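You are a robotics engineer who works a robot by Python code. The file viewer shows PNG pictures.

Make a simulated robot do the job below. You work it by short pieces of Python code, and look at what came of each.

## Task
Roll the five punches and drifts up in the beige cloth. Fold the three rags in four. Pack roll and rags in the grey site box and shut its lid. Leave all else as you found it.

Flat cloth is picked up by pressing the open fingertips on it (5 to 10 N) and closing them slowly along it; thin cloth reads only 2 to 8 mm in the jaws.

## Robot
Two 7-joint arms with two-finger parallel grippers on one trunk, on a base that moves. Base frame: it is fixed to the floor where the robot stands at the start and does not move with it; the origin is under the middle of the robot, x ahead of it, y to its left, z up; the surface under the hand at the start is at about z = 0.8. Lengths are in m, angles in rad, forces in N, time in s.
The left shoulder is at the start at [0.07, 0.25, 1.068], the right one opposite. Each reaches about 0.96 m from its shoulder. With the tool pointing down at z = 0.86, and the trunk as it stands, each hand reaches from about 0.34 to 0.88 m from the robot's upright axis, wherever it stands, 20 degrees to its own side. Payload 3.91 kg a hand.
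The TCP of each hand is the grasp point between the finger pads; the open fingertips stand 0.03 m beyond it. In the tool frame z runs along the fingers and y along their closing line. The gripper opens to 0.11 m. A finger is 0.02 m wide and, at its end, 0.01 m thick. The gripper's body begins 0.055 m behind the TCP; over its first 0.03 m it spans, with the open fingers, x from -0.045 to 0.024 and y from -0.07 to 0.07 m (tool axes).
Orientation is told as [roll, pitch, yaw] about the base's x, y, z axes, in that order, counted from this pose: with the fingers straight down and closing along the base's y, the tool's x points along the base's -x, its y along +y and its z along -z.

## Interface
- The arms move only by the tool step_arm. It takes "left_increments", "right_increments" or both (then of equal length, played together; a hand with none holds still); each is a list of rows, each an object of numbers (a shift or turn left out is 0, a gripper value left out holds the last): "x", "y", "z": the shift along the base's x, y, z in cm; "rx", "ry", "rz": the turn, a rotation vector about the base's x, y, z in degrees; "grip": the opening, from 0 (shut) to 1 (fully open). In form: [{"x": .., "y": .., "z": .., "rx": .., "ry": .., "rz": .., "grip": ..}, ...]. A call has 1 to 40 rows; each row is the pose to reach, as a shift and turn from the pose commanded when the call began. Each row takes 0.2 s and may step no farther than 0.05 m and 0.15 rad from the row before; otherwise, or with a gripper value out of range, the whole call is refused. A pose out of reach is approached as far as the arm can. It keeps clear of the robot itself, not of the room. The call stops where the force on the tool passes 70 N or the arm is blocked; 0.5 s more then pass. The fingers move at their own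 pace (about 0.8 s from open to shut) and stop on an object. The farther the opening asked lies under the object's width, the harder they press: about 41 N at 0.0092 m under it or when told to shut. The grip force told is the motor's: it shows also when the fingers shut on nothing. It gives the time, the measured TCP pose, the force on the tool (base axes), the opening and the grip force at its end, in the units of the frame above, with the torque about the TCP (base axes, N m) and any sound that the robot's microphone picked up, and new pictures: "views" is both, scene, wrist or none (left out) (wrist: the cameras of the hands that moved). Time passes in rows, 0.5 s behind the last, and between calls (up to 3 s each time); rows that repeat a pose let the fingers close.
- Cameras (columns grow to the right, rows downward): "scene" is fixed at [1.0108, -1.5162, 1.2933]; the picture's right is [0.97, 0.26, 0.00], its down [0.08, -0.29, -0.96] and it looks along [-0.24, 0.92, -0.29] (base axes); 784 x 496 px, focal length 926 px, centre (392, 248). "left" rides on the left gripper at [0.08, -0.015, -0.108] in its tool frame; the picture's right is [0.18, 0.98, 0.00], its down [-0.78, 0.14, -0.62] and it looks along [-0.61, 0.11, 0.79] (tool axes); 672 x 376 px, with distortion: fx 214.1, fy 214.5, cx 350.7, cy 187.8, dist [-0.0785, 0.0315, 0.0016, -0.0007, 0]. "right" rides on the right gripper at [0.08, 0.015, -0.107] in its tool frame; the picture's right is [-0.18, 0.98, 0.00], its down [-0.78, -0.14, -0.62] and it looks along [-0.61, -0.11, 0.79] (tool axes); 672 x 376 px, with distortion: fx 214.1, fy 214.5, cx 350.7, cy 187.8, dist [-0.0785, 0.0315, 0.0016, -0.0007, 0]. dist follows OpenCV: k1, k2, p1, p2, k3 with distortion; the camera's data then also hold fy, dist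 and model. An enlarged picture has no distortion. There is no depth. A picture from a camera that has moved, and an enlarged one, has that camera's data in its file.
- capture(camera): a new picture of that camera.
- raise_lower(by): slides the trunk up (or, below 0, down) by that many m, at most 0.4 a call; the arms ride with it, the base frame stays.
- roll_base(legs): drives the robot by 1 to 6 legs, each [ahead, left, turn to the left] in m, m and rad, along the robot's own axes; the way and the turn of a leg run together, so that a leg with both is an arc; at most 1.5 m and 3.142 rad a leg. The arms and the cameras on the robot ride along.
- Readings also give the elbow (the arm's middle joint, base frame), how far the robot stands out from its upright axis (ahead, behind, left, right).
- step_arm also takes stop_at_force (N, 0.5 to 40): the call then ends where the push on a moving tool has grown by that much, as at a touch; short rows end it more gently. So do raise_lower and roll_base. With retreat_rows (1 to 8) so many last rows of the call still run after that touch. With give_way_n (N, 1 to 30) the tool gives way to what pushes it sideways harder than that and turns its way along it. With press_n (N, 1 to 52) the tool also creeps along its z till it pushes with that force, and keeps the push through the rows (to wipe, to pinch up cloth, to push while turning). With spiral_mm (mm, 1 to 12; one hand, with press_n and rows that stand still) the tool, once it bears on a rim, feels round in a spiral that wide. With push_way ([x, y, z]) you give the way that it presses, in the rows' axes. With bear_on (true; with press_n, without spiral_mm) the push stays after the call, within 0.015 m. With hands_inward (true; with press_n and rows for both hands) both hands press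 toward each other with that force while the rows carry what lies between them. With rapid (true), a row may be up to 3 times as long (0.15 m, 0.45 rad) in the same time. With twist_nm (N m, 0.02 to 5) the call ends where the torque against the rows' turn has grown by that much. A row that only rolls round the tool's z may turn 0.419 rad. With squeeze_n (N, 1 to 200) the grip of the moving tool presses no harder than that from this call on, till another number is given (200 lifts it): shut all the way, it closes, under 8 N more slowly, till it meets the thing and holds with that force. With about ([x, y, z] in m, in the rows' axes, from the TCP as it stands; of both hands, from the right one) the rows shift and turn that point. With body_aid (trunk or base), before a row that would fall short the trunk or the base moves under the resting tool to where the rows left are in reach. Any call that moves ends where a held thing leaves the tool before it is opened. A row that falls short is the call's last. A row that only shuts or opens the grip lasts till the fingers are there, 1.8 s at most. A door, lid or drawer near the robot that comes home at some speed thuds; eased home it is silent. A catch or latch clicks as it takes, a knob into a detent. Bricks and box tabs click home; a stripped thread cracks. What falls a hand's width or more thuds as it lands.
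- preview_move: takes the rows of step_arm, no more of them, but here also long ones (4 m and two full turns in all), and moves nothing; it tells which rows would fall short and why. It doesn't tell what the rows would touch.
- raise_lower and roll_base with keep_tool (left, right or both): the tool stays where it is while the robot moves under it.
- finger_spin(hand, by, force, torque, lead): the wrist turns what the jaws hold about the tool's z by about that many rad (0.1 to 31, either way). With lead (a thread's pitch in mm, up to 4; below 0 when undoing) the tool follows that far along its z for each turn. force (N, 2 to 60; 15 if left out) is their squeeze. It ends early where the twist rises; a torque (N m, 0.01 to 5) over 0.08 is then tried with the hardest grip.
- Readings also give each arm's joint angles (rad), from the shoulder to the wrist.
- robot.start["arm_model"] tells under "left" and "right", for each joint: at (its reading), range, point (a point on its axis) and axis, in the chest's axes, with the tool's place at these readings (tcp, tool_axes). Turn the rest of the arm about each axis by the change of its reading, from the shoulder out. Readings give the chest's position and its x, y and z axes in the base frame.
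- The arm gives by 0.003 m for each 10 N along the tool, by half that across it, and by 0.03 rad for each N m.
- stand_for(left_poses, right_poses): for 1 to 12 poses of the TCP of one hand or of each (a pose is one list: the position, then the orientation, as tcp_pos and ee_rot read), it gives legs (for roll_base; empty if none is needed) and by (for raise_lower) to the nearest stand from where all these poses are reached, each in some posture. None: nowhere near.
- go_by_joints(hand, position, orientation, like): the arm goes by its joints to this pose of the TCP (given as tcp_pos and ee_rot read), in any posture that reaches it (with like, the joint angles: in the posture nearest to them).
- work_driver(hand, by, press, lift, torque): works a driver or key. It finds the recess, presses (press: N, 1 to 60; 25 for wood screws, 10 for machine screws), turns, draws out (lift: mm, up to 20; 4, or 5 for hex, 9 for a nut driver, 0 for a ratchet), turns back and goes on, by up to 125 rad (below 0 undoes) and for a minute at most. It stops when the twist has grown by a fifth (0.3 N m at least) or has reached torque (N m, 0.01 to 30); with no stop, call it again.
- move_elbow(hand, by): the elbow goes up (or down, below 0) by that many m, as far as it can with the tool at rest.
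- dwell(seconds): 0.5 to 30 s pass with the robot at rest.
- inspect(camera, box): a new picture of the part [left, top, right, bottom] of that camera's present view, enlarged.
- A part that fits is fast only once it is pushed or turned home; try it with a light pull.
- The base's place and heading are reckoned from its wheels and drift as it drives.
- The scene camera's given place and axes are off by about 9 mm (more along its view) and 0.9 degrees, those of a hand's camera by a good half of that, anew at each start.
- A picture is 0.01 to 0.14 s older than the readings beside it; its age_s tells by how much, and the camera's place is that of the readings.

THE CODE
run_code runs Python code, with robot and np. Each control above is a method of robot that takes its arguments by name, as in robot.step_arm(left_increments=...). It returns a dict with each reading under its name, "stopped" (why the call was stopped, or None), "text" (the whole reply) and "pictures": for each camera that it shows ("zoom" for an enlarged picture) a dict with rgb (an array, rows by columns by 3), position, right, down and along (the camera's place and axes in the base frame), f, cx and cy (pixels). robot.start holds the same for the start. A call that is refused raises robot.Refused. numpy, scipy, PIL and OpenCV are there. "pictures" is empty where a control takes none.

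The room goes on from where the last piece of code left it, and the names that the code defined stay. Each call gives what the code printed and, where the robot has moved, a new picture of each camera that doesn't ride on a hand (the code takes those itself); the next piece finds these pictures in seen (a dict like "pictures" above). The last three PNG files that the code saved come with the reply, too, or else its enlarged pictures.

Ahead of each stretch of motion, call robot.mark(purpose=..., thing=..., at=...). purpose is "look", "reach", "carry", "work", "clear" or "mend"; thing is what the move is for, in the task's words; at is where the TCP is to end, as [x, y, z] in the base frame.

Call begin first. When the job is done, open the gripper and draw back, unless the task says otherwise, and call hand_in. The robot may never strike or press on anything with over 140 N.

Request:
begin()

```text
The code runs in /workdir/runs/start0.
t: 0.0
left_tcp_pos: [0.6003, 0.1499, 1.0214]
left_ee_rot: [-0.002, -0.006, 0.002]
left_force: [0.0, 0.0, 0.0]
left_moment: [0.0, 0.0, 0.0]
left_grip_width: 0.11
left_gripper_force: 0.1
left_joint angles: [1.829, 0.604, -1.552, 1.646, -1.351, 1.712, -2.079]
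left_elbow: [0.399, 0.4601, 1.1549]
right_tcp_pos: [0.6077, -0.3367, 1.0123]
right_ee_rot: [0.0, 0.002, -0.009]
right_force: [0.0, 0.0, 0.0]
right_moment: [0.0, 0.0, 0.0]
right_grip_width: 0.11
right_gripper_force: 0.1
right_joint angles: [1.922, 0.929, -1.709, 1.632, -1.356, 1.7, -2.429]
right_elbow: [0.3111, -0.558, 1.1532]
trunk travel left (down, up): [-0.503, 0.437]
robot x, y, heading: [0.0015, -0.0006, -0.003]
stands out: [0.66, 0.29, 0.53, 0.64]
chest position: [0.0044, -0.0007, 1.0673]
chest axes: [[1.0, 0.0, -0.0042], [0.0, 1.0, 0.0006], [0.0042, -0.0006, 1.0]]
at 0 s; pictures: scene
```

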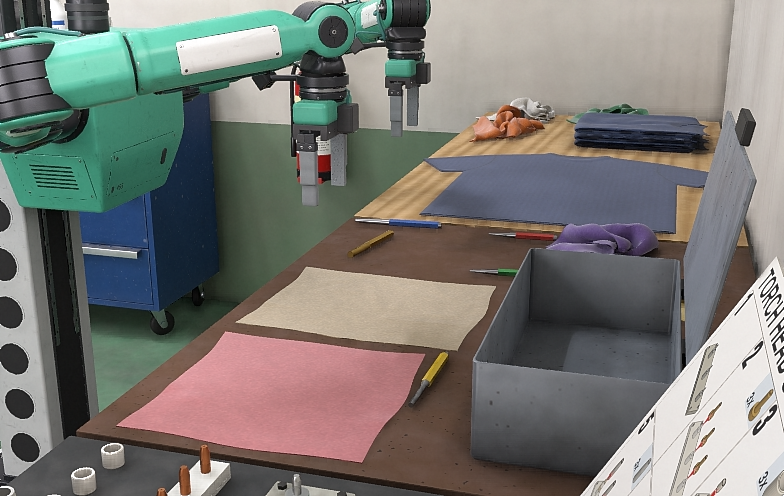

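```python
import numpy as np, cv2, json
from PIL import Image
print(robot.start.keys())
print({k:v for k,v in robot.start.items() if k not in ('pictures','text')})
def save(p,name):
    Image.fromarray(p['rgb']).save(name)
rl=robot.capture(camera='left'); rr=robot.capture(camera='right'); rs=robot.capture(camera='scene')
for r in (rl,rr,rs):
    for k,p in r['pictures'].items():
        print(k,{a:b for a,b in p.items() if a!='rgb'})
        save(p,k+'0.png')
```

```text
dict_keys(['stopped', 'text', 't', 'left_tcp_pos', 'left_ee_rot', 'left_force', 'left_moment', 'left_grip_width', 'left_gripper_force', 'left_joint angles', 'left_elbow', 'right_tcp_pos', 'right_ee_rot', 'right_force', 'right_moment', 'right_grip_width', 'right_gripper_force', 'right_joint angles', 'right_elbow', 'trunk travel left (down, up)', 'robot x, y, heading', 'stands out', 'chest position', 'chest axes', 'pictures', 'arm_model'])
{'stopped': None, 't': 0.0, 'left_tcp_pos': [0.6003, 0.1499, 1.0214], 'left_ee_rot': [-0.002, -0.006, 0.002], 'left_force': [0.0, 0.0, 0.0], 'left_moment': [0.0, 0.0, 0.0], 'left_grip_width': 0.11, 'left_gripper_force': 0.1, 'left_joint angles': [1.829, 0.604, -1.552, 1.646, -1.351, 1.712, -2.079], 'left_elbow': [0.399, 0.4601, 1.1549], 'right_tcp_pos': [0.6077, -0.3367, 1.0123], 'right_ee_rot': [0.0, 0.002, -0.009], 'right_force': [0.0, 0.0, 0.0], 'right_moment': [0.0, 0.0, 0.0], 'right_grip_width': 0.11, 'right_gripper_force': 0.1, 'right_joint angles': [1.922, 0.929, -1.709, 1.632, -1.356, 1.7, -2.429], 'right_elbow': [0.3111, -0.558, 1.1532], 'trunk travel left (down, up)': [-0.503, 0.437], 'robot x, y, heading': [0.0015, -0.0006, -0.003], 'stands out': [0.66, 0.29, 0.53, 0.64], 'chest position': [0.0044, -0.0007, 1.0673], 'chest axes': [[1.0, 0.0, -0.0042], [0.0, 1.0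, 0.0006], [0.0042, -0.0006, 1.0]], 'arm_model': {'left': {'at': [1.82911, 0.60301, -1.55142, 1.64654, -1.35106, 1.71217, -2.07834], 'range': [[-1.15192, 2.96706], [-0.40143, 2.56563], [-2.56563, 2.56563], [0.03491, 2.51327], [-2.86234, 2.86234], [-2.00713, 2.00713], [-3.00197, 3.00197]], 'point': [[0.0656, 0.175, 0.0005], [0.0656, 0.2506, 0.0005], [0.161, 0.3187, 0.0261], [0.3946, 0.4611, 0.0892], [0.4682, 0.3689, 0.1114], [0.5892, 0.1515, 0.1491], [0.5899, 0.1513, 0.0941]], 'axis': [[0.0, -1.0, 0.0006], [-0.2595, 0.0006, 0.9657], [-0.7954, -0.5673, -0.2134], [0.2701, -0.0165, -0.9627], [-0.4809, 0.8639, -0.1497], [0.873, 0.4876, 0.0101], [-0.0131, 0.0028, 0.9999]], 'slides': [False, False, False, False, False, False, False], 'tcp': [0.5917, 0.151, -0.0409], 'tool_axes': [[-0.9999, -0.0019, -0.0131], [-0.0019, 1.0, -0.0028], [0.0131, -0.0028, -0.9999]]}, 'right': {'at': [1.92108, 0.92764, -1.7085, 1.63188, -1.35577, 1.6996, -2.42932], 'range': [[-1.15192, 2.96706], [-0.40143, 2.56563], [-2.56563, 2.56563], [0.03491, 2.51327], [-2.86234, 2.86234], [-2.00713, 2.00713], [-3.00197, 3.00197]], 'point': [[0.0656, -0.1738, 0.0007], [0.0656, -0.2494, 0.0008], [0.133, -0.3454, 0.0258], [0.3063, -0.5575, 0.0871], [0.408, -0.4968, 0.1072], [0.598, -0.3353, 0.1407], [0.5984, -0.3354, 0.0857]], 'axis': [[0.0, -1.0, 0.0006], [0.3471, -0.0006, -0.9378], [0.5624, -0.8001, 0.2086], [-0.2407, 0.083, 0.967], [0.7552, 0.6418, 0.1329], [-0.647, 0.7625, -0.0058], [0.0073, -0.0015, -1.0]], 'slides': [False, False, False, False, False, False, False], 'tcp': [0.5994, -0.3356, -0.0493], 'tool_axes': [[-0.9999, 0.0086, -0.0073], [0.0086, 1.0, -0.0014], [0.0073, -0.0015, -1.0]]}}}
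left {'position': array([0.5198, 0.135 , 1.1288]), 'right': array([-0.1786,  0.984 , -0.0025]), 'down': array([0.7722, 0.1418, 0.6194]), 'along': array([ 0.6097,  0.1086, -0.7851]), 'f': 214.1, 'cx': 350.7, 'cy': 187.8, 'fy': 214.5, 'dist': array([-0.0785,  0.0315,  0.0016, -0.0007,  0.    ]), 'model': 'radial', 'age_s': 0.078}
right {'position': array([ 0.5277, -0.3204,  1.1207]), 'right': array([ 1.880e-01,  9.822e-01, -5.000e-04]), 'down': array([ 0.7746, -0.148 ,  0.6149]), 'along': array([ 0.6039, -0.1159, -0.7886]), 'f': 214.1, 'cx': 350.7, 'cy': 187.8, 'fy': 214.5, 'dist': array([-0.0785,  0.0315,  0.0016, -0.0007,  0.    ]), 'model': 'radial', 'age_s': 0.087}
scene {'position': array([ 1.0108, -1.5162,  1.2933]), 'right': array([0.9669, 0.2552, 0.    ]), 'down': array([ 0.0753, -0.2851, -0.9555]), 'along': array([-0.2438,  0.9239, -0.2949]), 'f': 925.5, 'cx': 392.0, 'cy': 248.0, 'age_s': 0.106}
at 0 s; pictures: left0.png, right0.png, scene0.png
```

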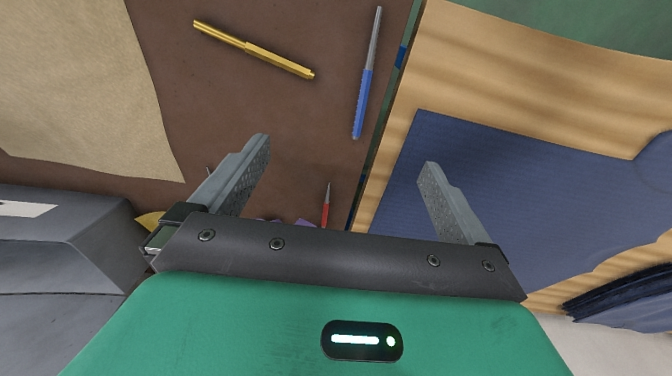

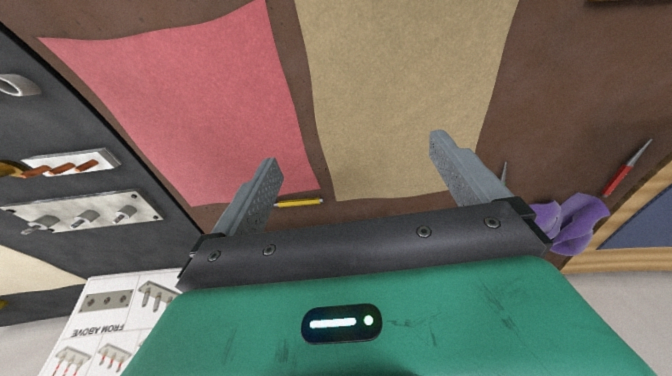

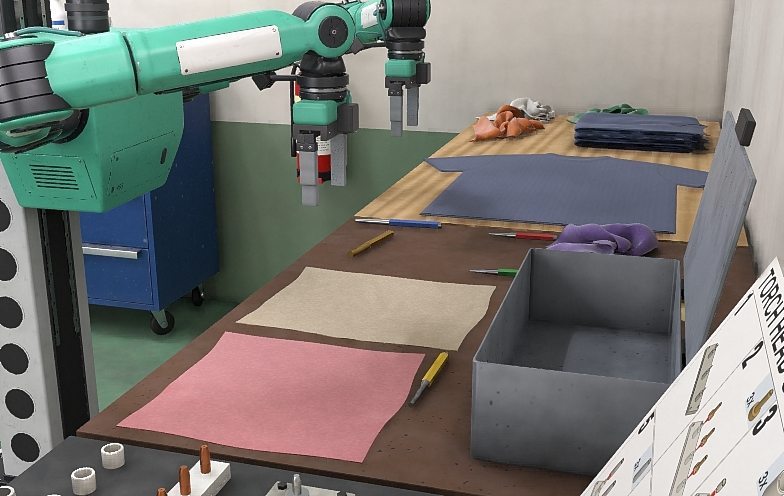

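```python
def zoom(cam,box,name):
    r=robot.inspect(camera=cam,box=box)
    p=r['pictures']['zoom']; save(p,name); return p
z1=zoom('scene',[440,180,784,400],'z1.png')
z2=zoom('left',[60,130,360,300],'z2.png')
z3=zoom('scene',[400,60,784,260],'z3.png')
print({a:b for a,b in z1.items() if a!='rgb'},z1['rgb'].shape)
```

```text
{'position': array([ 1.0108, -1.5162,  1.2933]), 'right': array([0.9669, 0.2552, 0.    ]), 'down': array([ 0.0753, -0.2851, -0.9555]), 'along': array([-0.2438,  0.9239, -0.2949]), 'f': 2086.7, 'cx': -99.8, 'cy': 153.3, 'age_s': 0.106} (496, 784, 3)
at 0 s; pictures: z1.png, z2.png, z3.png
```

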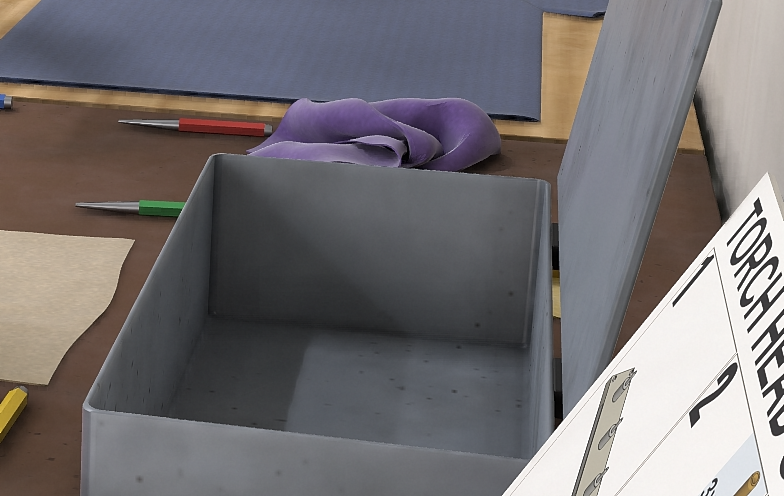

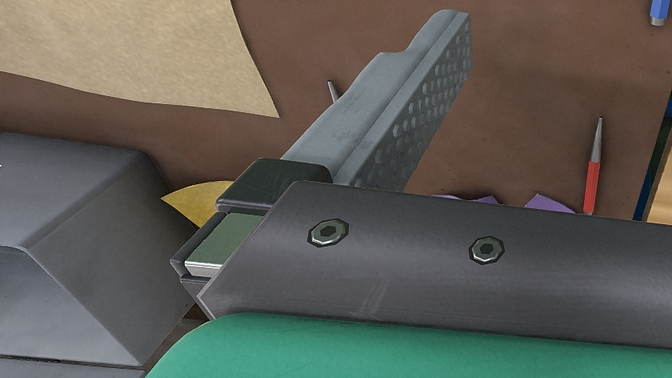

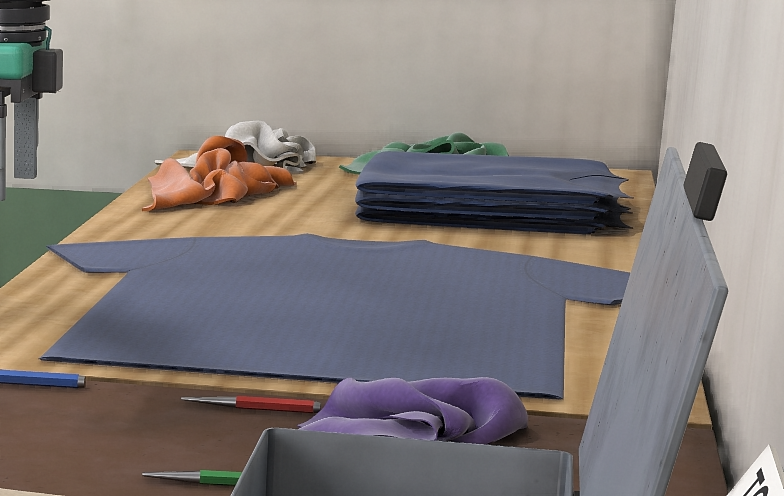

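```python
from scipy.spatial.transform import Rotation as Rot
def camK(p):
    return np.array([[p['f'],0,p['cx']],[0,p.get('fy',p['f']),p['cy']],[0,0,1.]])
def camR(p): return np.array([p['right'],p['down'],p['along']])
def proj(p,P):
    P=np.atleast_2d(np.array(P,float)); c=(P-np.array(p['position']))@camR(p).T
    x=c[:,0]/c[:,2]; y=c[:,1]/c[:,2]
    d=p.get('dist')
    if d is not None:
        k1,k2,p1,p2,k3=d; r2=x*x+y*y; rad=1+k1*r2+k2*r2*r2+k3*r2**3
        x,y=x*rad+2*p1*x*y+p2*(r2+2*x*x), y*rad+p1*(r2+2*y*y)+2*p2*x*y
    uv=np.stack([p['f']*x+p['cx'],p.get('fy',p['f'])*y+p['cy']],1)
    uv[c[:,2]<=0.005]=-1e4
    return uv
def ray(p,uv):
    uv=np.atleast_2d(np.array(uv,float))
    d=p.get('dist')
    if d is not None:
        n=cv2.undistortPointsIter(uv.reshape(-1,1,2),camK(p),np.array(d,float),None,None,(3,50,1e-9)).reshape(-1,2)
    else:
        n=(uv-[p['cx'],p['cy']])/[p['f'],p.get('fy',p['f'])]
    v=np.c_[n,np.ones(len(n))]@camR(p)
    return v/np.linalg.norm(v,axis=1,keepdims=True)
def onz(p,uv,z=0.8):
    v=ray(p,uv); o=np.array(p['position']); t=(z-o[2])/v[:,2]
    return o+v*t[:,None]
def tri(obs):
    A=np.zeros((3,3)); b=np.zeros(3)
    for p,uv in obs:
        v=ray(p,uv)[0]; M=np.eye(3)-np.outer(v,v); A+=M; b+=M@np.array(p['position'])
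    X=np.linalg.solve(A,b)
    return X,[float(np.linalg.norm(np.cross(X-np.array(p['position']),ray(p,uv)[0]))) for p,uv in obs]
def ortho(p,name=None,z=0.8,xr=(0.3,1.25),yr=(-0.85,0.45),s=800,grid=0.05):
    # picture: up=+x, left=+y
    W=int((yr[1]-yr[0])*s); H=int((xr[1]-xr[0])*s)
    jj,ii=np.meshgrid(np.arange(W),np.arange(H))
    P=np.stack([xr[1]-ii/s,yr[1]-jj/s,np.full(ii.shape,z)],-1).reshape(-1,3)
    uv=proj(p,P).reshape(H,W,2).astype(np.float32)
    im=cv2.remap(p['rgb'],uv[...,0],uv[...,1],cv2.INTER_CUBIC)
    if grid:
        ov=im.copy()
        for x in np.arange(np.ceil(xr[0]/grid)*grid,xr[1],grid):
            i=int(round((xr[1]-x)*s)); cv2.line(ov,(0,i),(W,i),(255,255,255),1)
        for y in np.arange(np.ceil(yr[0]/grid)*grid,yr[1],grid):
            j=int(round((yr[1]-y)*s)); cv2.line(ov,(j,0),(j,H),(255,255,255),1)
        im=cv2.addWeighted(ov,0.25,im,0.75,0)
        for x in np.arange(np.ceil(xr[0]/grid)*grid,xr[1],grid):
            i=int(round((xr[1]-x)*s)); cv2.putText(im,'%.2f'%x,(2,i+4),0,0.38,(0,255,255),1)
        for y in np.arange(np.ceil(yr[0]/grid)*grid,yr[1],grid):
            j=int(round((yr[1]-y)*s)); cv2.putText(im,'%.2f'%y,(j-16,12),0,0.33,(0,255,255),1)
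    if name: Image.fromarray(im).save(name)
    return im
L0=rl['pictures']['left']; R0=rr['pictures']['right']; S0=rs['pictures']['scene']
ortho(L0,'oL.png'); ortho(R0,'oR.png'); ortho(S0,'oS.png');
```

```text
at 0 s; pictures: oL.png, oR.png, oS.png
```

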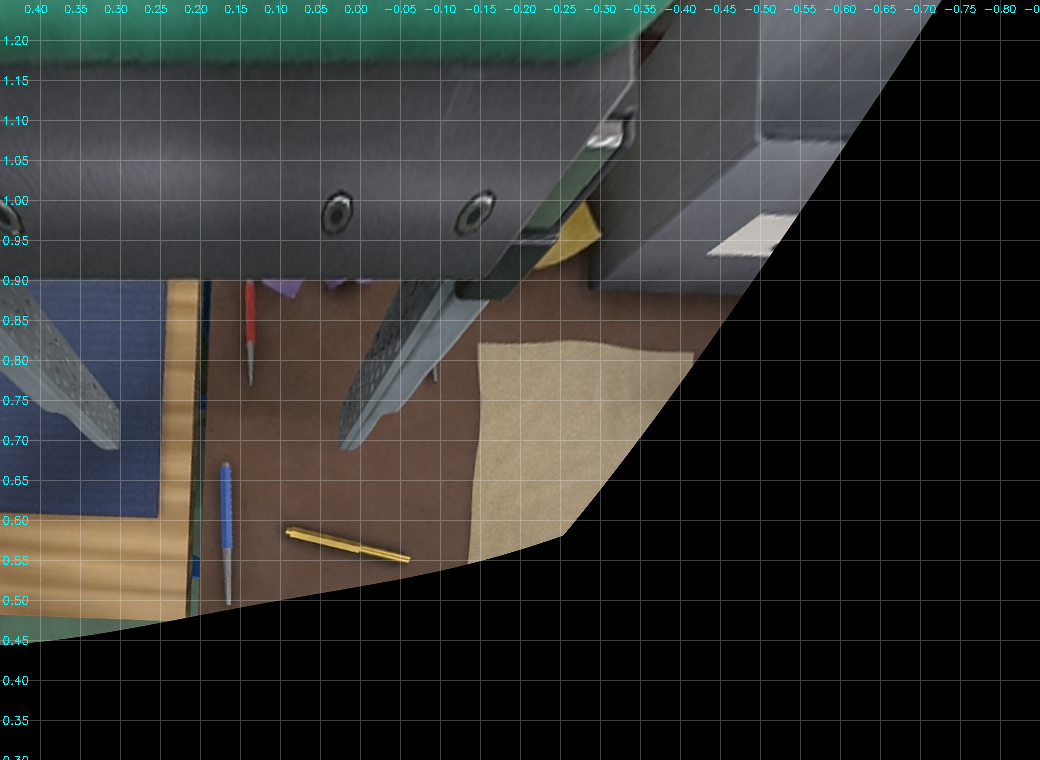

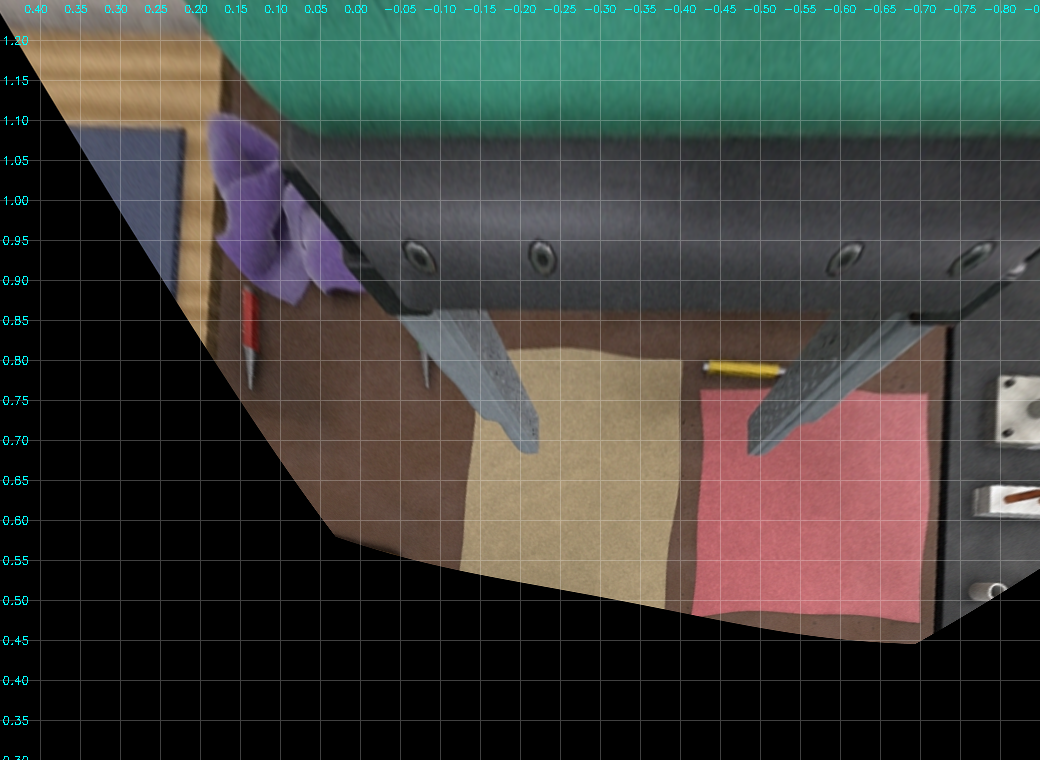

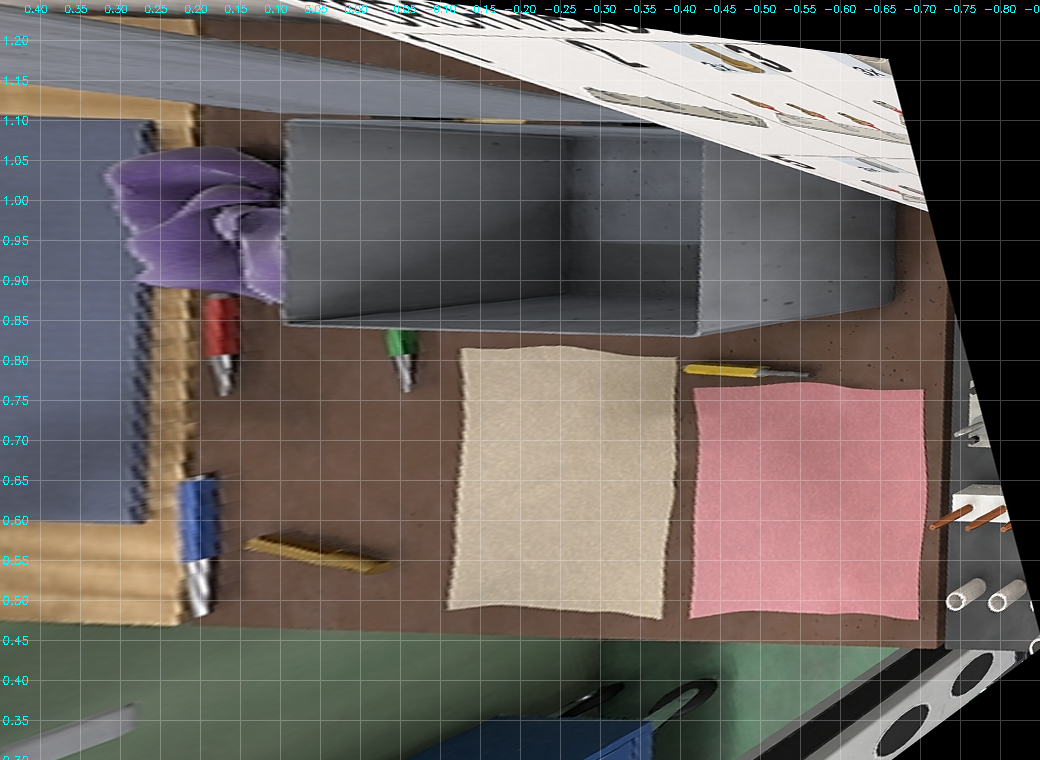

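```python
zb=zoom('left',[180,0,440,146],'z1.png')
zy=zoom('right',[240,160,380,238],'z2.png')
zs=zoom('scene',[330,190,590,300],'z3.png')
# table height from cloth corners
for name,obs in {'pink near-left':[(S0,(224,332)),(R0,(265,0))],'pink far-left':[(S0,(425,354)),(R0,(320,189))],'pink near-right':[(S0,(117,425)),(R0,(39,38))],'pink far-right':[(S0,(362,462)),(R0,(191,207))],
  'beige far-right':[(S0,(459,350)),(R0,(337,201))],'beige far-left':[(S0,(496,286)),(L0,(184,182))],'red tip':[(R0,(651,139)),(L0,(329,183)),(S0,(489,234))],'green tip':[(R0,(505,162)),(L0,(208,167)),(S0,(470,271))]}.items():
    print(name,tri(obs))
```

```text
pink near-left (array([ 0.48010078, -0.41443072,  0.79942912]), [0.002683507792355209, 0.0026835077923552577])
pink far-left (array([ 0.76583078, -0.42462502,  0.80190121]), [0.0018586493177397872, 0.001858649317739848])
pink near-right (array([ 0.47464259, -0.6958668 ,  0.80013176]), [0.001974897532449225, 0.0019748975324491804])
pink far-right (array([ 0.76232614, -0.70764068,  0.80111622]), [0.0031579532534261223, 0.0031579532534261765])
beige far-right (array([ 0.80502765, -0.39973442,  0.80026422]), [0.003582348359906042, 0.003582348359906369])
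beige far-left (array([ 0.81702739, -0.14410247,  0.80519508]), [0.0013875480475650213, 0.0013875480475648491])
red tip (array([0.76344727, 0.13570487, 0.80615766]), [0.003943251718565041, 0.002822130301871689, 0.0022398665895693066])
green tip (array([ 0.76625484, -0.08639962,  0.806473  ]), [0.0032857329091778133, 0.00247453128200867, 0.0012123288661979618])
at 0 s; pictures: z1.png, z2.png, z3.png
```

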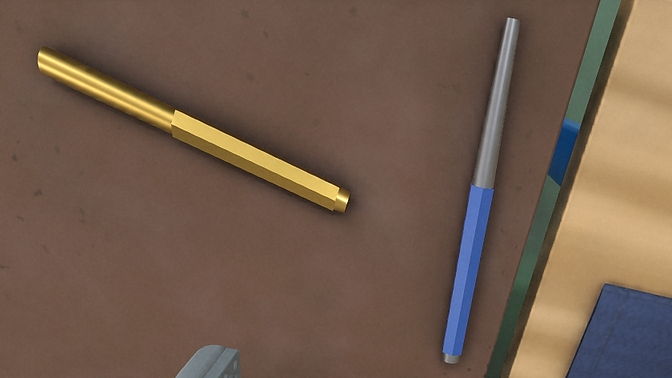

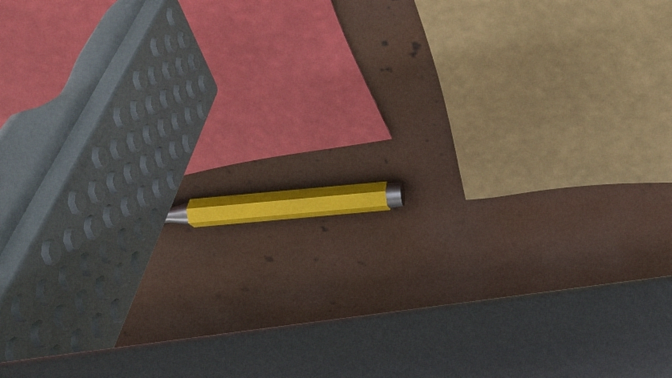

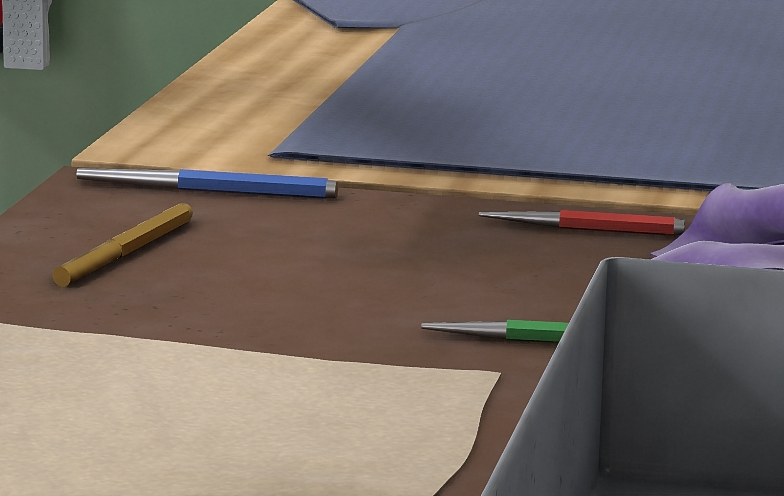

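```python
np.set_printoptions(precision=4,suppress=True,linewidth=150)
zc=0.8065
print('brass',onz(zb,[(40,58),(173,123),(347,202)],zc), onz(zb,[(262,140),(250,167)],zc))
print('blue',onz(zb,[(513,18),(482,187),(451,363)],zc), onz(zb,[(464,240),(487,243)],zc))
print('yellow',onz(zy,[(404,194),(188,213)],zc),onz(zy,[(290,189),(292,218)],zc))
print('scene blue',onz(zs,[(77,174),(338,189)],zc),'red',onz(zs,[(479,214),(560,218),(685,227)],zc))
# box
print('box bottom front-right (scene)',onz(S0,[(472,460)]), 'front-left (left cam)',onz(z2,[(165,180)]))
zz=zoom('scene',[450,90,784,496],'z1.png')
for h in (0.92,0.93,0.94):
    print(h,onz(S0,[(473,362),(530,248),(681,260),(683,384)],h))
print('box top front-left',tri([(S0,(530,248)),(L0,(68,241))]))
def ony(p,uv,y):
    v=ray(p,uv); o=np.array(p['position']); t=(y-o[1])/v[:,1]
    return o+v*t[:,None]
print('chest',ony(S0,[(100,211),(165,185),(183,130),(20,205)],-0.15)); print('column',ony(S0,[(0,400),(40,400),(92,400)],-0.05))
print('lid near corner',ony(S0,[(756,180),(688,365)],-0.67),'far',ony(S0,[(728,110)],-0.29),'tab',ony(S0,[(745,110),(745,145)],-0.48))
```

```text
brass [[ 0.5497 -0.0561  0.8065]
 [ 0.5652  0.0037  0.8065]
 [ 0.5857  0.0943  0.8065]] [[0.5646 0.0485 0.8065]
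 [0.5782 0.0418 0.8065]]
blue [[0.495  0.1649 0.8065]
 [0.5651 0.1666 0.8065]
 [0.6705 0.1701 0.8065]] [[0.5934 0.1625 0.8065]
 [0.5926 0.1761 0.8065]]
yellow [[ 0.7886 -0.4248  0.8065]
 [ 0.7818 -0.5167  0.8065]] [[ 0.7771 -0.4702  0.8065]
 [ 0.7927 -0.4747  0.8065]]
scene blue [[0.4917 0.1687 0.8065]
 [0.6643 0.1768 0.8065]] red [[0.761  0.1431 0.8065]
 [0.8109 0.1471 0.8065]
 [0.8875 0.1471 0.8065]]
box bottom front-right (scene) [[ 0.8735 -0.6706  0.8   ]] front-left (left cam) [[ 0.9275 -0.284   0.8   ]]
0.92 [[ 0.8752 -0.6919  0.92  ]
 [ 0.8847 -0.2985  0.92  ]
 [ 1.0826 -0.3015  0.92  ]
 [ 1.0719 -0.691   0.92  ]]
0.93 [[ 0.8788 -0.7139  0.93  ]
 [ 0.8881 -0.3311  0.93  ]
 [ 1.0807 -0.3341  0.93  ]
 [ 1.0703 -0.7131  0.93  ]]
0.94 [[ 0.8824 -0.736   0.94  ]
 [ 0.8914 -0.3637  0.94  ]
 [ 1.0788 -0.3666  0.94  ]
 [ 1.0687 -0.7352  0.94  ]]
box top front-left (array([ 0.8822, -0.2779,  0.9133]), [0.0005047930608935855, 0.0005047930608935312])
chest [[ 0.1287 -0.15    0.883 ]
 [ 0.2568 -0.15    0.9367]
 [ 0.2968 -0.15    1.0313]
 [-0.0302 -0.15    0.8832]]
column [[-0.2113 -0.05    0.4318]
 [-0.1155 -0.05    0.444 ]
 [ 0.0051 -0.05    0.4593]]
lid near corner [[ 1.1168 -0.67    1.1114]
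 [ 1.0762 -0.67    0.9305]] far [[ 1.122  -0.29    1.1168]] tab [[ 1.1216 -0.48    1.1448]
 [ 1.1256 -0.48    1.1077]]
at 0 s; pictures: z1.png
```

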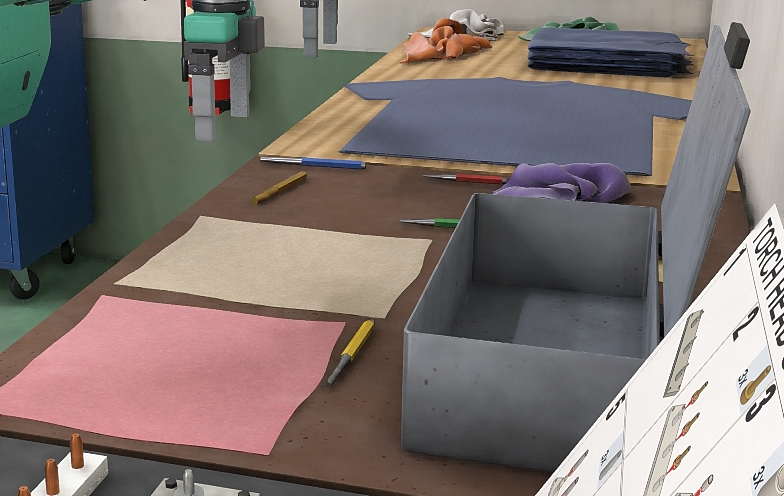

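```python
R0m=np.diag([-1.,1.,-1.])
def rpy2R(r): return Rot.from_euler('xyz',r).as_matrix()@R0m
def R2rpy(R): return Rot.from_matrix(R@R0m.T).as_euler('xyz')
def ori(yaw=0,tilt=0,tdir=0):
    """yaw (deg) about the tool, then lean the fingers by tilt (deg) toward compass direction tdir (deg, 0=+x)"""
    ax=np.array([np.sin(np.radians(tdir)),-np.cos(np.radians(tdir)),0.])
    return Rot.from_rotvec(ax*np.radians(tilt)).as_matrix()@Rot.from_euler('z',yaw,degrees=True).as_matrix()@R0m
ST=dict(robot.start)
def upd(r):
    for k,v in r.items():
        if k not in('pictures',): ST[k]=v
    return r
def pose(h): return np.array(ST[h+'_tcp_pos'],float), rpy2R(ST[h+'_ee_rot'])
def show(r=None,hs=('left','right')):
    r=r or ST
    print('t',r.get('t'),'stopped:',r.get('stopped'))
    for h in hs:
        if h+'_tcp_pos' in r:
            print(' ',h,'pos',r[h+'_tcp_pos'],'rot',np.round(np.degrees(r[h+'_ee_rot']),1),'F',r[h+'_force'],'w',r[h+'_grip_width'],'gf',r[h+'_gripper_force'],'q',r[h+'_joint angles'])
def cap(c):
    r=robot.capture(camera=c); return r['pictures'][c]
robot.mark(purpose='reach',thing='punches and drifts',at=[0.70,-0.115,1.02])
r=upd(robot.roll_base(legs=[[0.10,-0.265,0.0]]))
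print(r['text'])
L1=cap('left'); R1=cap('right')
save(L1,'l.png'); ortho(L1,'oL.png'); ortho(R1,'oR.png');
```

```text
t: 2.4
left_tcp_pos: [0.7053, -0.1212, 1.0213]
left_ee_rot: [0.0, -0.004, 0.0]
left_force: [0.0, -0.2, 0.1]
left_moment: [0.02, 0.01, 0.0]
left_grip_width: 0.11
left_gripper_force: 0.1
left_joint angles: [1.829, 0.602, -1.552, 1.646, -1.351, 1.714, -2.079]
left_elbow: [0.5051, 0.1901, 1.1551]
right_tcp_pos: [0.7119, -0.6076, 1.0115]
right_ee_rot: [0.002, 0.002, -0.01]
right_force: [-0.1, 0.2, -0.1]
right_moment: [-0.04, -0.03, 0.0]
right_grip_width: 0.11
right_gripper_force: 0.1
right_joint angles: [1.92, 0.927, -1.709, 1.632, -1.354, 1.7, -2.429]
right_elbow: [0.4141, -0.828, 1.1529]
trunk travel left (down, up): [-0.503, 0.437]
robot x, y, heading: [0.1052, -0.2731, -0.001]
stands out: [0.66, 0.29, 0.53, 0.64]
chest position: [0.1092, -0.2701, 1.0673]
chest axes: [[1.0, -0.0024, -0.0044], [0.0024, 1.0, 0.0011], [0.0044, -0.0012, 1.0]]
at 2 s; pictures: scene, l.png, oL.png, oR.png
```

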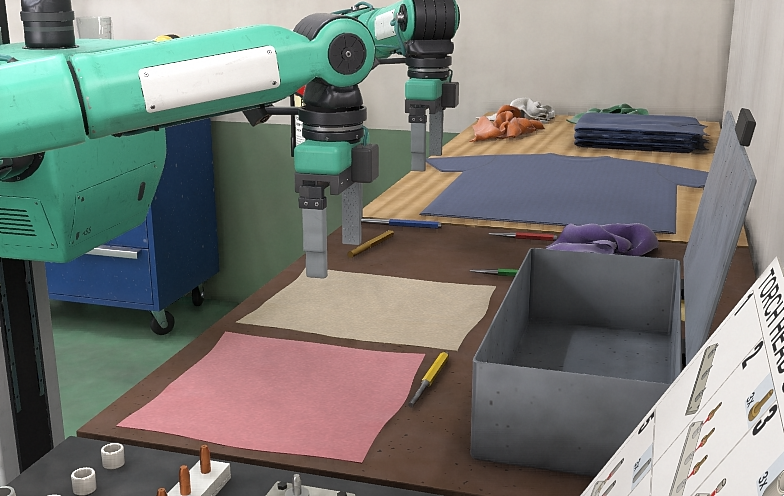

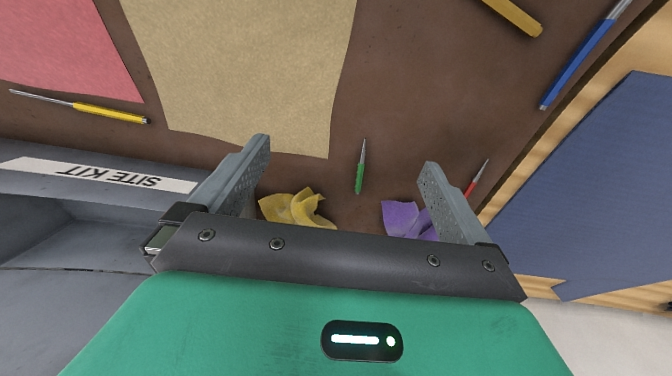

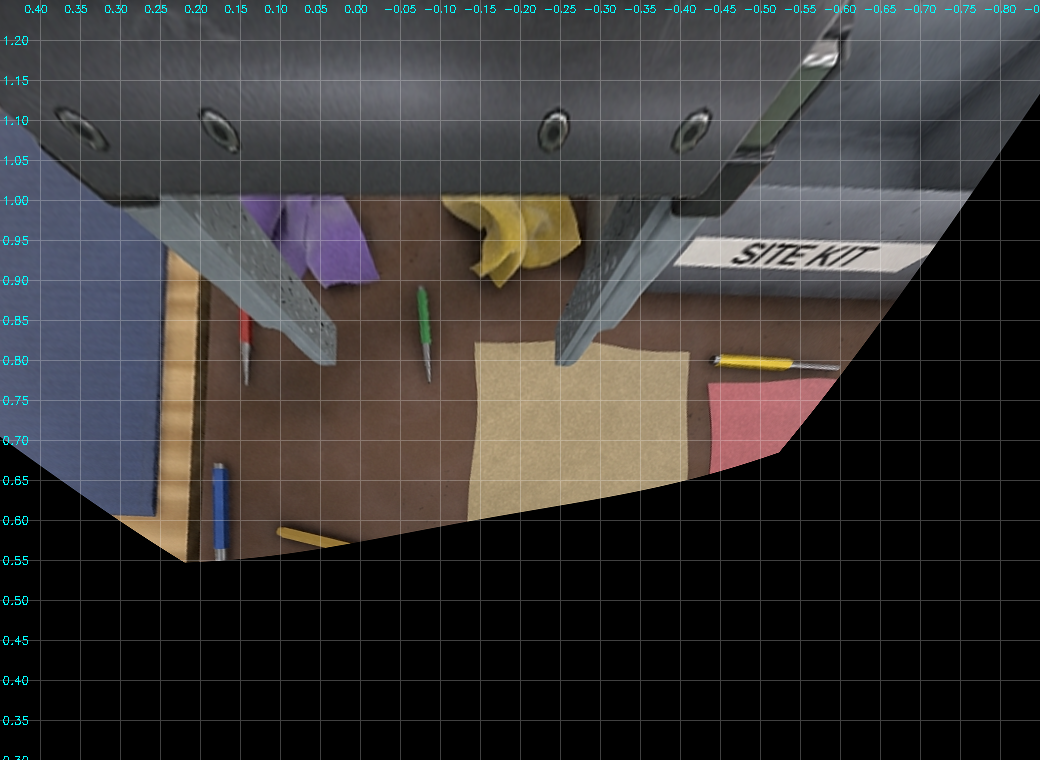

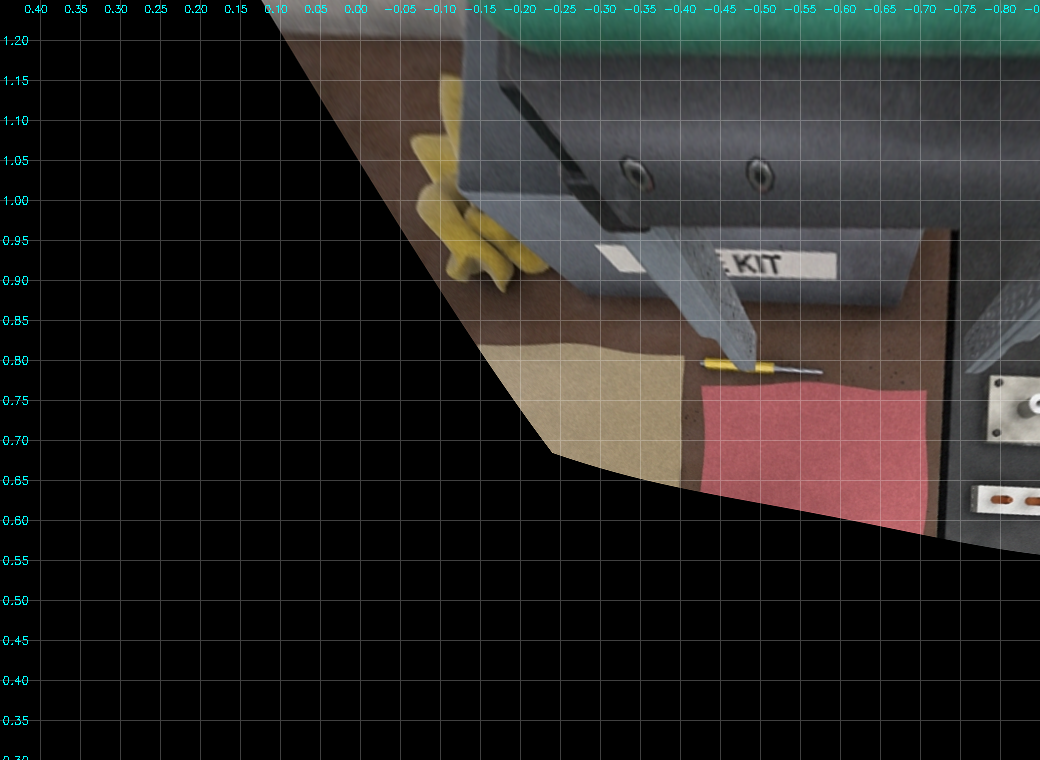

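```python
AM=robot.start['arm_model']
def fk_chest(h,q):
    m=AM[h]; R=np.eye(3); t=np.zeros(3); pts=[]
    for i in range(7):
        a=np.array(m['axis'][i]); a=a/np.linalg.norm(a); p=np.array(m['point'][i])
        pts.append(R@p+t)
        Ri=Rot.from_rotvec(a*(q[i]-m['at'][i])).as_matrix()
        t=R@(p-Ri@p)+t; R=R@Ri
    return R@np.array(m['tcp'])+t, R@np.array(m['tool_axes']).T, np.array(pts)
def fk(h,q):
    p,R,pts=fk_chest(h,q); C=np.array(ST['chest axes']).T; o=np.array(ST['chest position'])
    return C@p+o, C@R, pts@C.T+o
for h in ('left','right'):
    p,R,pts=fk(h,ST[h+'_joint angles']); print(h,p,R2rpy(R),pose(h)[0])
def rows_from(h,traj):
    p0,Rr=pose(h); rows=[]
    for p,R,g in traj:
        d=(np.array(p)-p0)*100; rv=np.degrees(Rot.from_matrix(R@Rr.T).as_rotvec())
        row=dict(x=float(d[0]),y=float(d[1]),z=float(d[2]),rx=float(rv[0]),ry=float(rv[1]),rz=float(rv[2]))
        if g is not None: row['grip']=float(np.clip(g/0.11,0,1))
        rows.append(row)
    return rows
def dense(h,wps,blend=0.03,start=None):
    """wps: list of (pos,R or None,opening or None); corners rounded; returns dense samples"""
    p0,Rr=start or pose(h)
    P=[np.array(p0,float)];Rs=[Rr];G=[None]
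    for w in wps:
        P.append(np.array(w[0],float)); Rs.append(w[1] if len(w)>1 and w[1] is not None else Rs[-1]); G.append(w[2] if len(w)>2 else None)
    pp=[];qq=[];gg=[];ss=[];s=0
    for i in range(len(P)-1):
        rv=Rot.from_matrix(Rs[i+1]@Rs[i].T).as_rotvec()
        L=max(np.linalg.norm(P[i+1]-P[i]),np.linalg.norm(rv)/3.0,1e-4); n=max(2,int(L/0.001))
        for k in range(n):
            u=k/n; pp.append(P[i]*(1-u)+P[i+1]*u)
            q=(Rot.from_rotvec(rv*u)*Rot.from_matrix(Rs[i])).as_quat()
            if qq and q@qq[-1]<0:q=-q
            qq.append(q); gg.append(G[i+1])
    q=Rot.from_matrix(Rs[-1]).as_quat()
    if q@qq[-1]<0:q=-q
    pp.append(P[-1]);qq.append(q);gg.append(G[-1])
    pp=np.array(pp);qq=np.array(qq); N=len(pp); w=int(blend/0.001)
    if w>0:
        p2=pp.copy();q2=qq.copy()
        for i in range(N):
            k=min(w,i,N-1-i); p2[i]=pp[i-k:i+k+1].mean(0); q2[i]=qq[i-k:i+k+1].mean(0)
        pp,qq=p2,q2/np.linalg.norm(q2,axis=1,keepdims=True)
    return pp,qq,gg
def sample(D,n):
    pp,qq,gg=D; N=len(pp); out=[]
    a=min(0.5,1.5/n)  # ease in and out
    for k in range(1,n+1):
        u=k/n
        s=u*u/(2*a) if u<a else (1-a)-(1-u)**2/(2*a) if u>1-a else u-a/2
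        i=int(round(s/(1-a)*(N-1))); out.append((pp[i],Rot.from_quat(qq[i]).as_matrix(),gg[max(i-1,0)] if k<n else gg[-1]))
    return out
def plan(left=None,right=None,v=0.042,blend=0.03,hold=0):
    Ds={h:dense(h,w,blend) for h,w in (('left',left),('right',right)) if w}
    n=max(max(1,int(np.ceil(len(D[0])*0.001/v+1.5))) for D in Ds.values())
    kw={}
    for h,D in Ds.items():
        tr=sample(D,n); tr+= [tr[-1]]*hold; kw[h+'_increments']=rows_from(h,tr)
    return kw
LOG=[]
def step(kw,quiet=False,**opt):
    r=upd(robot.step_arm(**kw,**opt)); LOG.append(r['text'])
    if not quiet: show(r,[k.split('_')[0] for k in kw])
    extra=[l for l in r['text'].split('\n') if not any(l.startswith(s) for s in('t:','left_','right_','trunk travel','robot x','stands out','chest','at '))]
    if extra: print('  !!',extra)
    return r
def move(left=None,right=None,v=0.042,blend=0.03,hold=0,quiet=False,**opt):
    return step(plan(left,right,v,blend,hold),quiet,**opt)
def prev(left=None,right=None,v=0.042,blend=0.03):
    r=robot.preview_move(**plan(left,right,v,blend)); print(r['text'])
def tips(h,w=None):
    p,R=pose(h); w=ST[h+'_grip_width'] if w is None else w
    return np.array([p+R@np.array([sx*0.01,sy*w/2,0.03]) for sy in(-1,1) for sx in (1,-1)])
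for h,nm in(('left','z1.png'),('right','z2.png')):
    z=robot.inspect(camera=h,box=[220,105,490,256])['pictures']['zoom']; im=z['rgb'].copy()
    uv=proj(z,tips(h)); print(h,uv,z['f'])
    for u in uv: cv2.circle(im,tuple(np.round(u).astype(int)),2,(255,0,0),-1)
    Image.fromarray(im).resize((1344,752),Image.LANCZOS).save(nm)
```

```text
left [ 0.701  -0.1205  1.0237] [ 0.0005 -0.0073 -0.0015] [ 0.7053 -0.1212  1.0213]
right [ 0.7072 -0.6066  1.0142] [ 0.0002  0.     -0.0105] [ 0.7119 -0.6076  1.0115]
left [[141.5958  79.9216]
 [144.1194 139.9334]
 [506.3094 139.2057]
 [482.7509 190.8136]] 513.4
right [[142.2298 141.0215]
 [165.8645 192.0869]
 [504.0795  81.0844]
 [502.0646 140.6576]] 513.4
at 2 s; pictures: z1.png, z2.png
```

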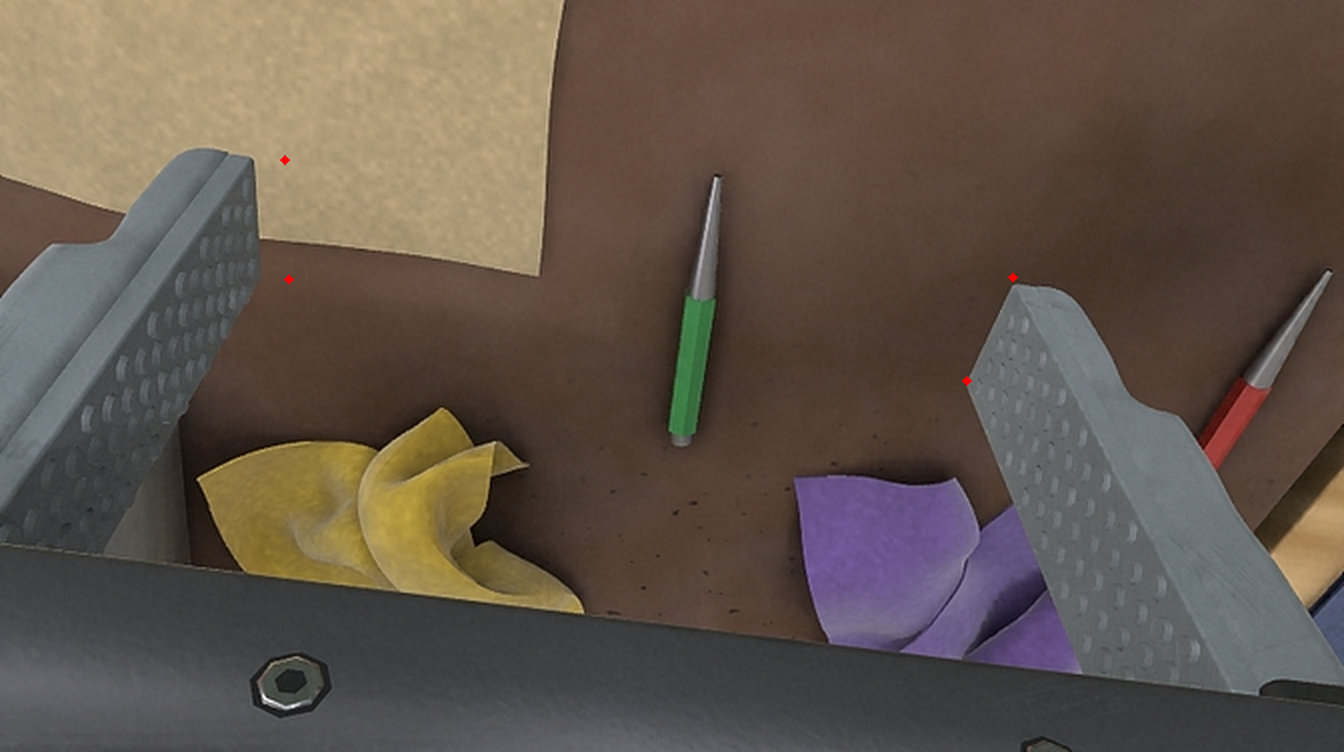

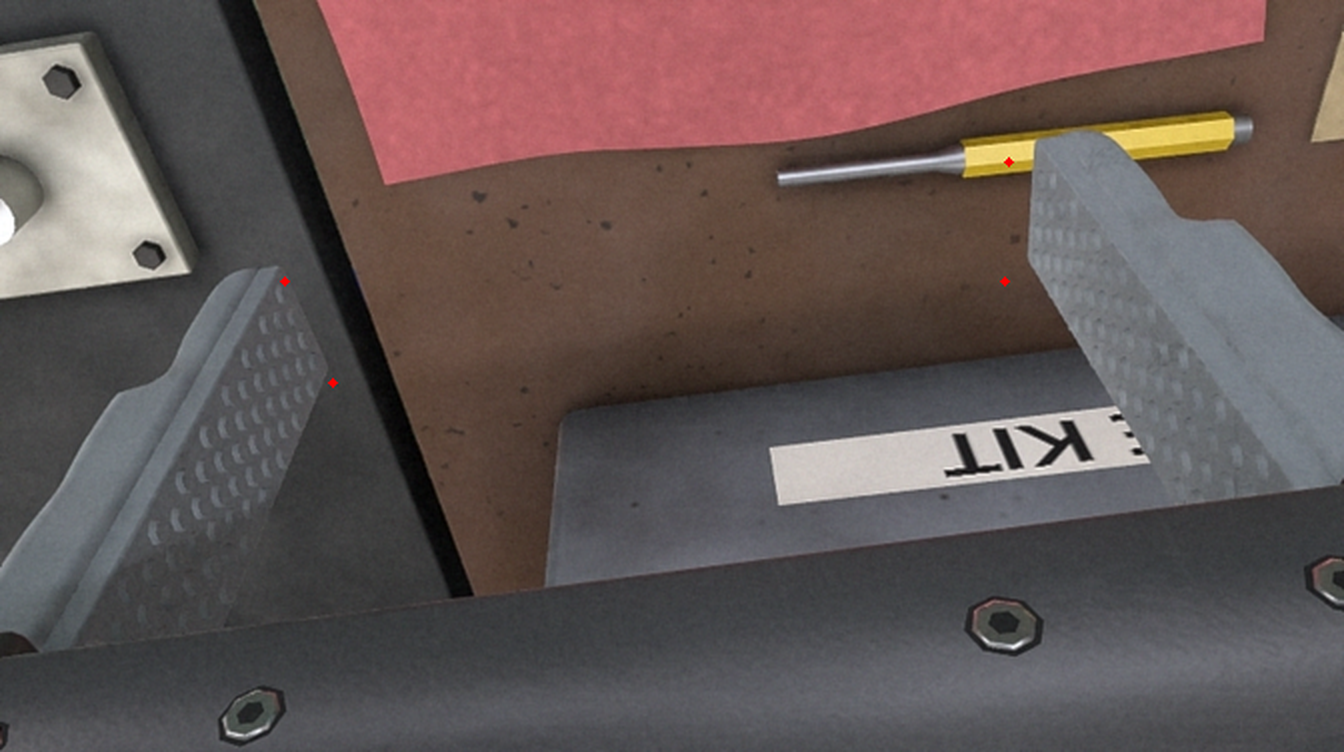

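```python
zl=robot.inspect(camera='left',box=[220,105,490,256])['pictures']['zoom']
zr=robot.inspect(camera='right',box=[220,105,490,256])['pictures']['zoom']
g=onz(zl,np.array([(717,176),(701,297),(680,443)])/2,zc); y=onz(zr,np.array([(779,180),(963,159),(1252,127)])/2,zc)
print(g,y)
gy=np.degrees(np.arctan2(g[2,1]-g[0,1],g[2,0]-g[0,0])); yy=np.degrees(np.arctan2(y[2,1]-y[0,1],y[2,0]-y[0,0])); print(gy,yy)
gp=g[2]+(g[0]-g[2])/np.linalg.norm(g[0]-g[2])*0.048; yp=y[2]+(y[0]-y[2])/np.linalg.norm(y[0]-y[2])*0.055
print(gp,yp)
Lw=[([gp[0],gp[1],0.885],ori(gy),0.034)]; Rw=[([yp[0],yp[1],0.885],ori(yy-180),0.03)]
prev(Lw,Rw)
```

```text
[[ 0.7696 -0.0866  0.8065]
 [ 0.8172 -0.0821  0.8065]
 [ 0.8867 -0.0761  0.8065]] [[ 0.7834 -0.577   0.8065]
 [ 0.7874 -0.5176  0.8065]
 [ 0.794  -0.4275  0.8065]]
5.155560205037713 85.93343835431824
[ 0.8389 -0.0804  0.8065] [ 0.7901 -0.4823  0.8065]
every row is in reach
at 2 s; pictures: scene, 018_zoom.png, 019_zoom.png
```

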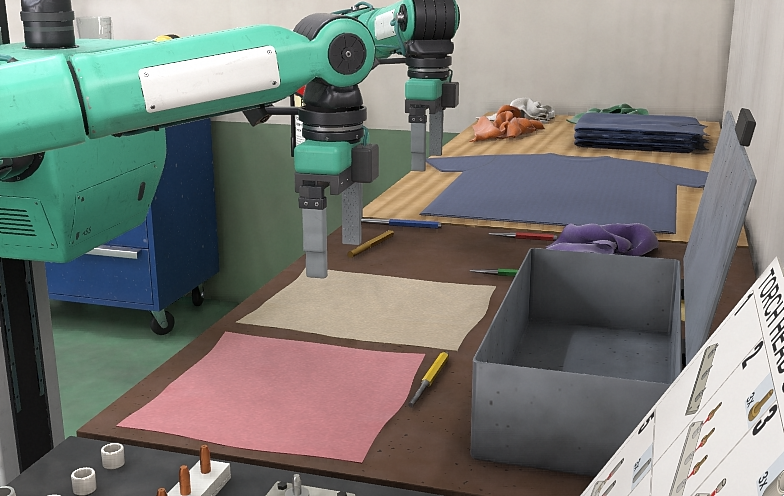

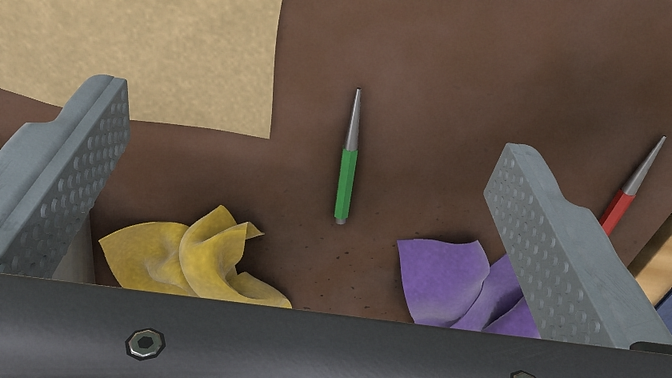

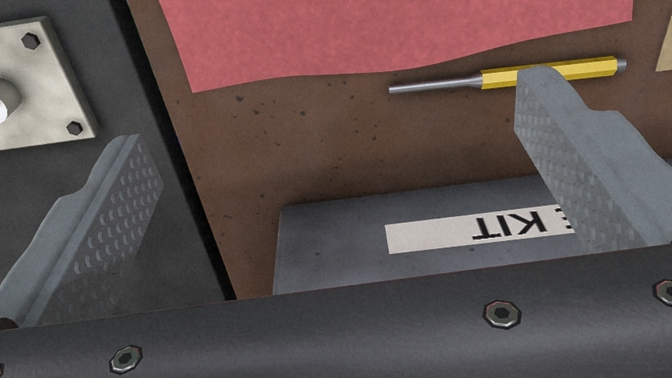

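```python
robot.mark(purpose='reach',thing='green and yellow punches',at=[float(gp[0]),float(gp[1]),0.833])
r=move([([gp[0],gp[1],0.865],ori(gy),0.034)],[([yp[0],yp[1],0.865],ori(yy-180),0.03)])
def handview(h,name,pts=None,box=[220,95,490,246],scale=1.5):
    z=robot.inspect(camera=h,box=box)['pictures']['zoom']; im=z['rgb'].copy()
    t=tips(h)
    for u in proj(z,t): cv2.circle(im,tuple(np.round(u).astype(int)),2,(255,0,0),-1)
    if pts is not None:
        for u in proj(z,pts): cv2.circle(im,tuple(np.round(u).astype(int)),2,(0,255,255),-1)
    Image.fromarray(im).resize((int(im.shape[1]*scale),int(im.shape[0]*scale)),Image.LANCZOS).save(name)
    return z
def tipsat(h,z):
    t=tips(h); t[:,2]=z; return t
zl=handview('left','z1.png',np.r_[tipsat('left',0.803),g],box=[200,40,500,208]); zr=handview('right','z2.png',np.r_[tipsat('right',0.803),y],box=[200,40,500,208])
```

```text
t 6.4 stopped: None
  left pos [0.8371, -0.0789, 0.8659] rot [0.1 0.2 4.9] F [0.1, -0.1, 0.1] w 0.0338 gf 0.1 q [1.595, 0.478, -1.641, 1.189, -1.531, 1.525, -2.346]
  right pos [0.7885, -0.4809, 0.8668] rot [ -0.1   0.1 -93.9] F [0.0, 0.4, 0.0] w 0.0298 gf 0.0 q [1.724, 0.595, -1.84, 1.417, -1.415, 1.408, -0.71]
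  !! ["left joints allow a turn about the tool's z of: [0.524, -5.411]", "right joints allow a turn about the tool's z of: [3.84, -2.269]"]
at 6 s; pictures: scene, z1.png, z2.png
```

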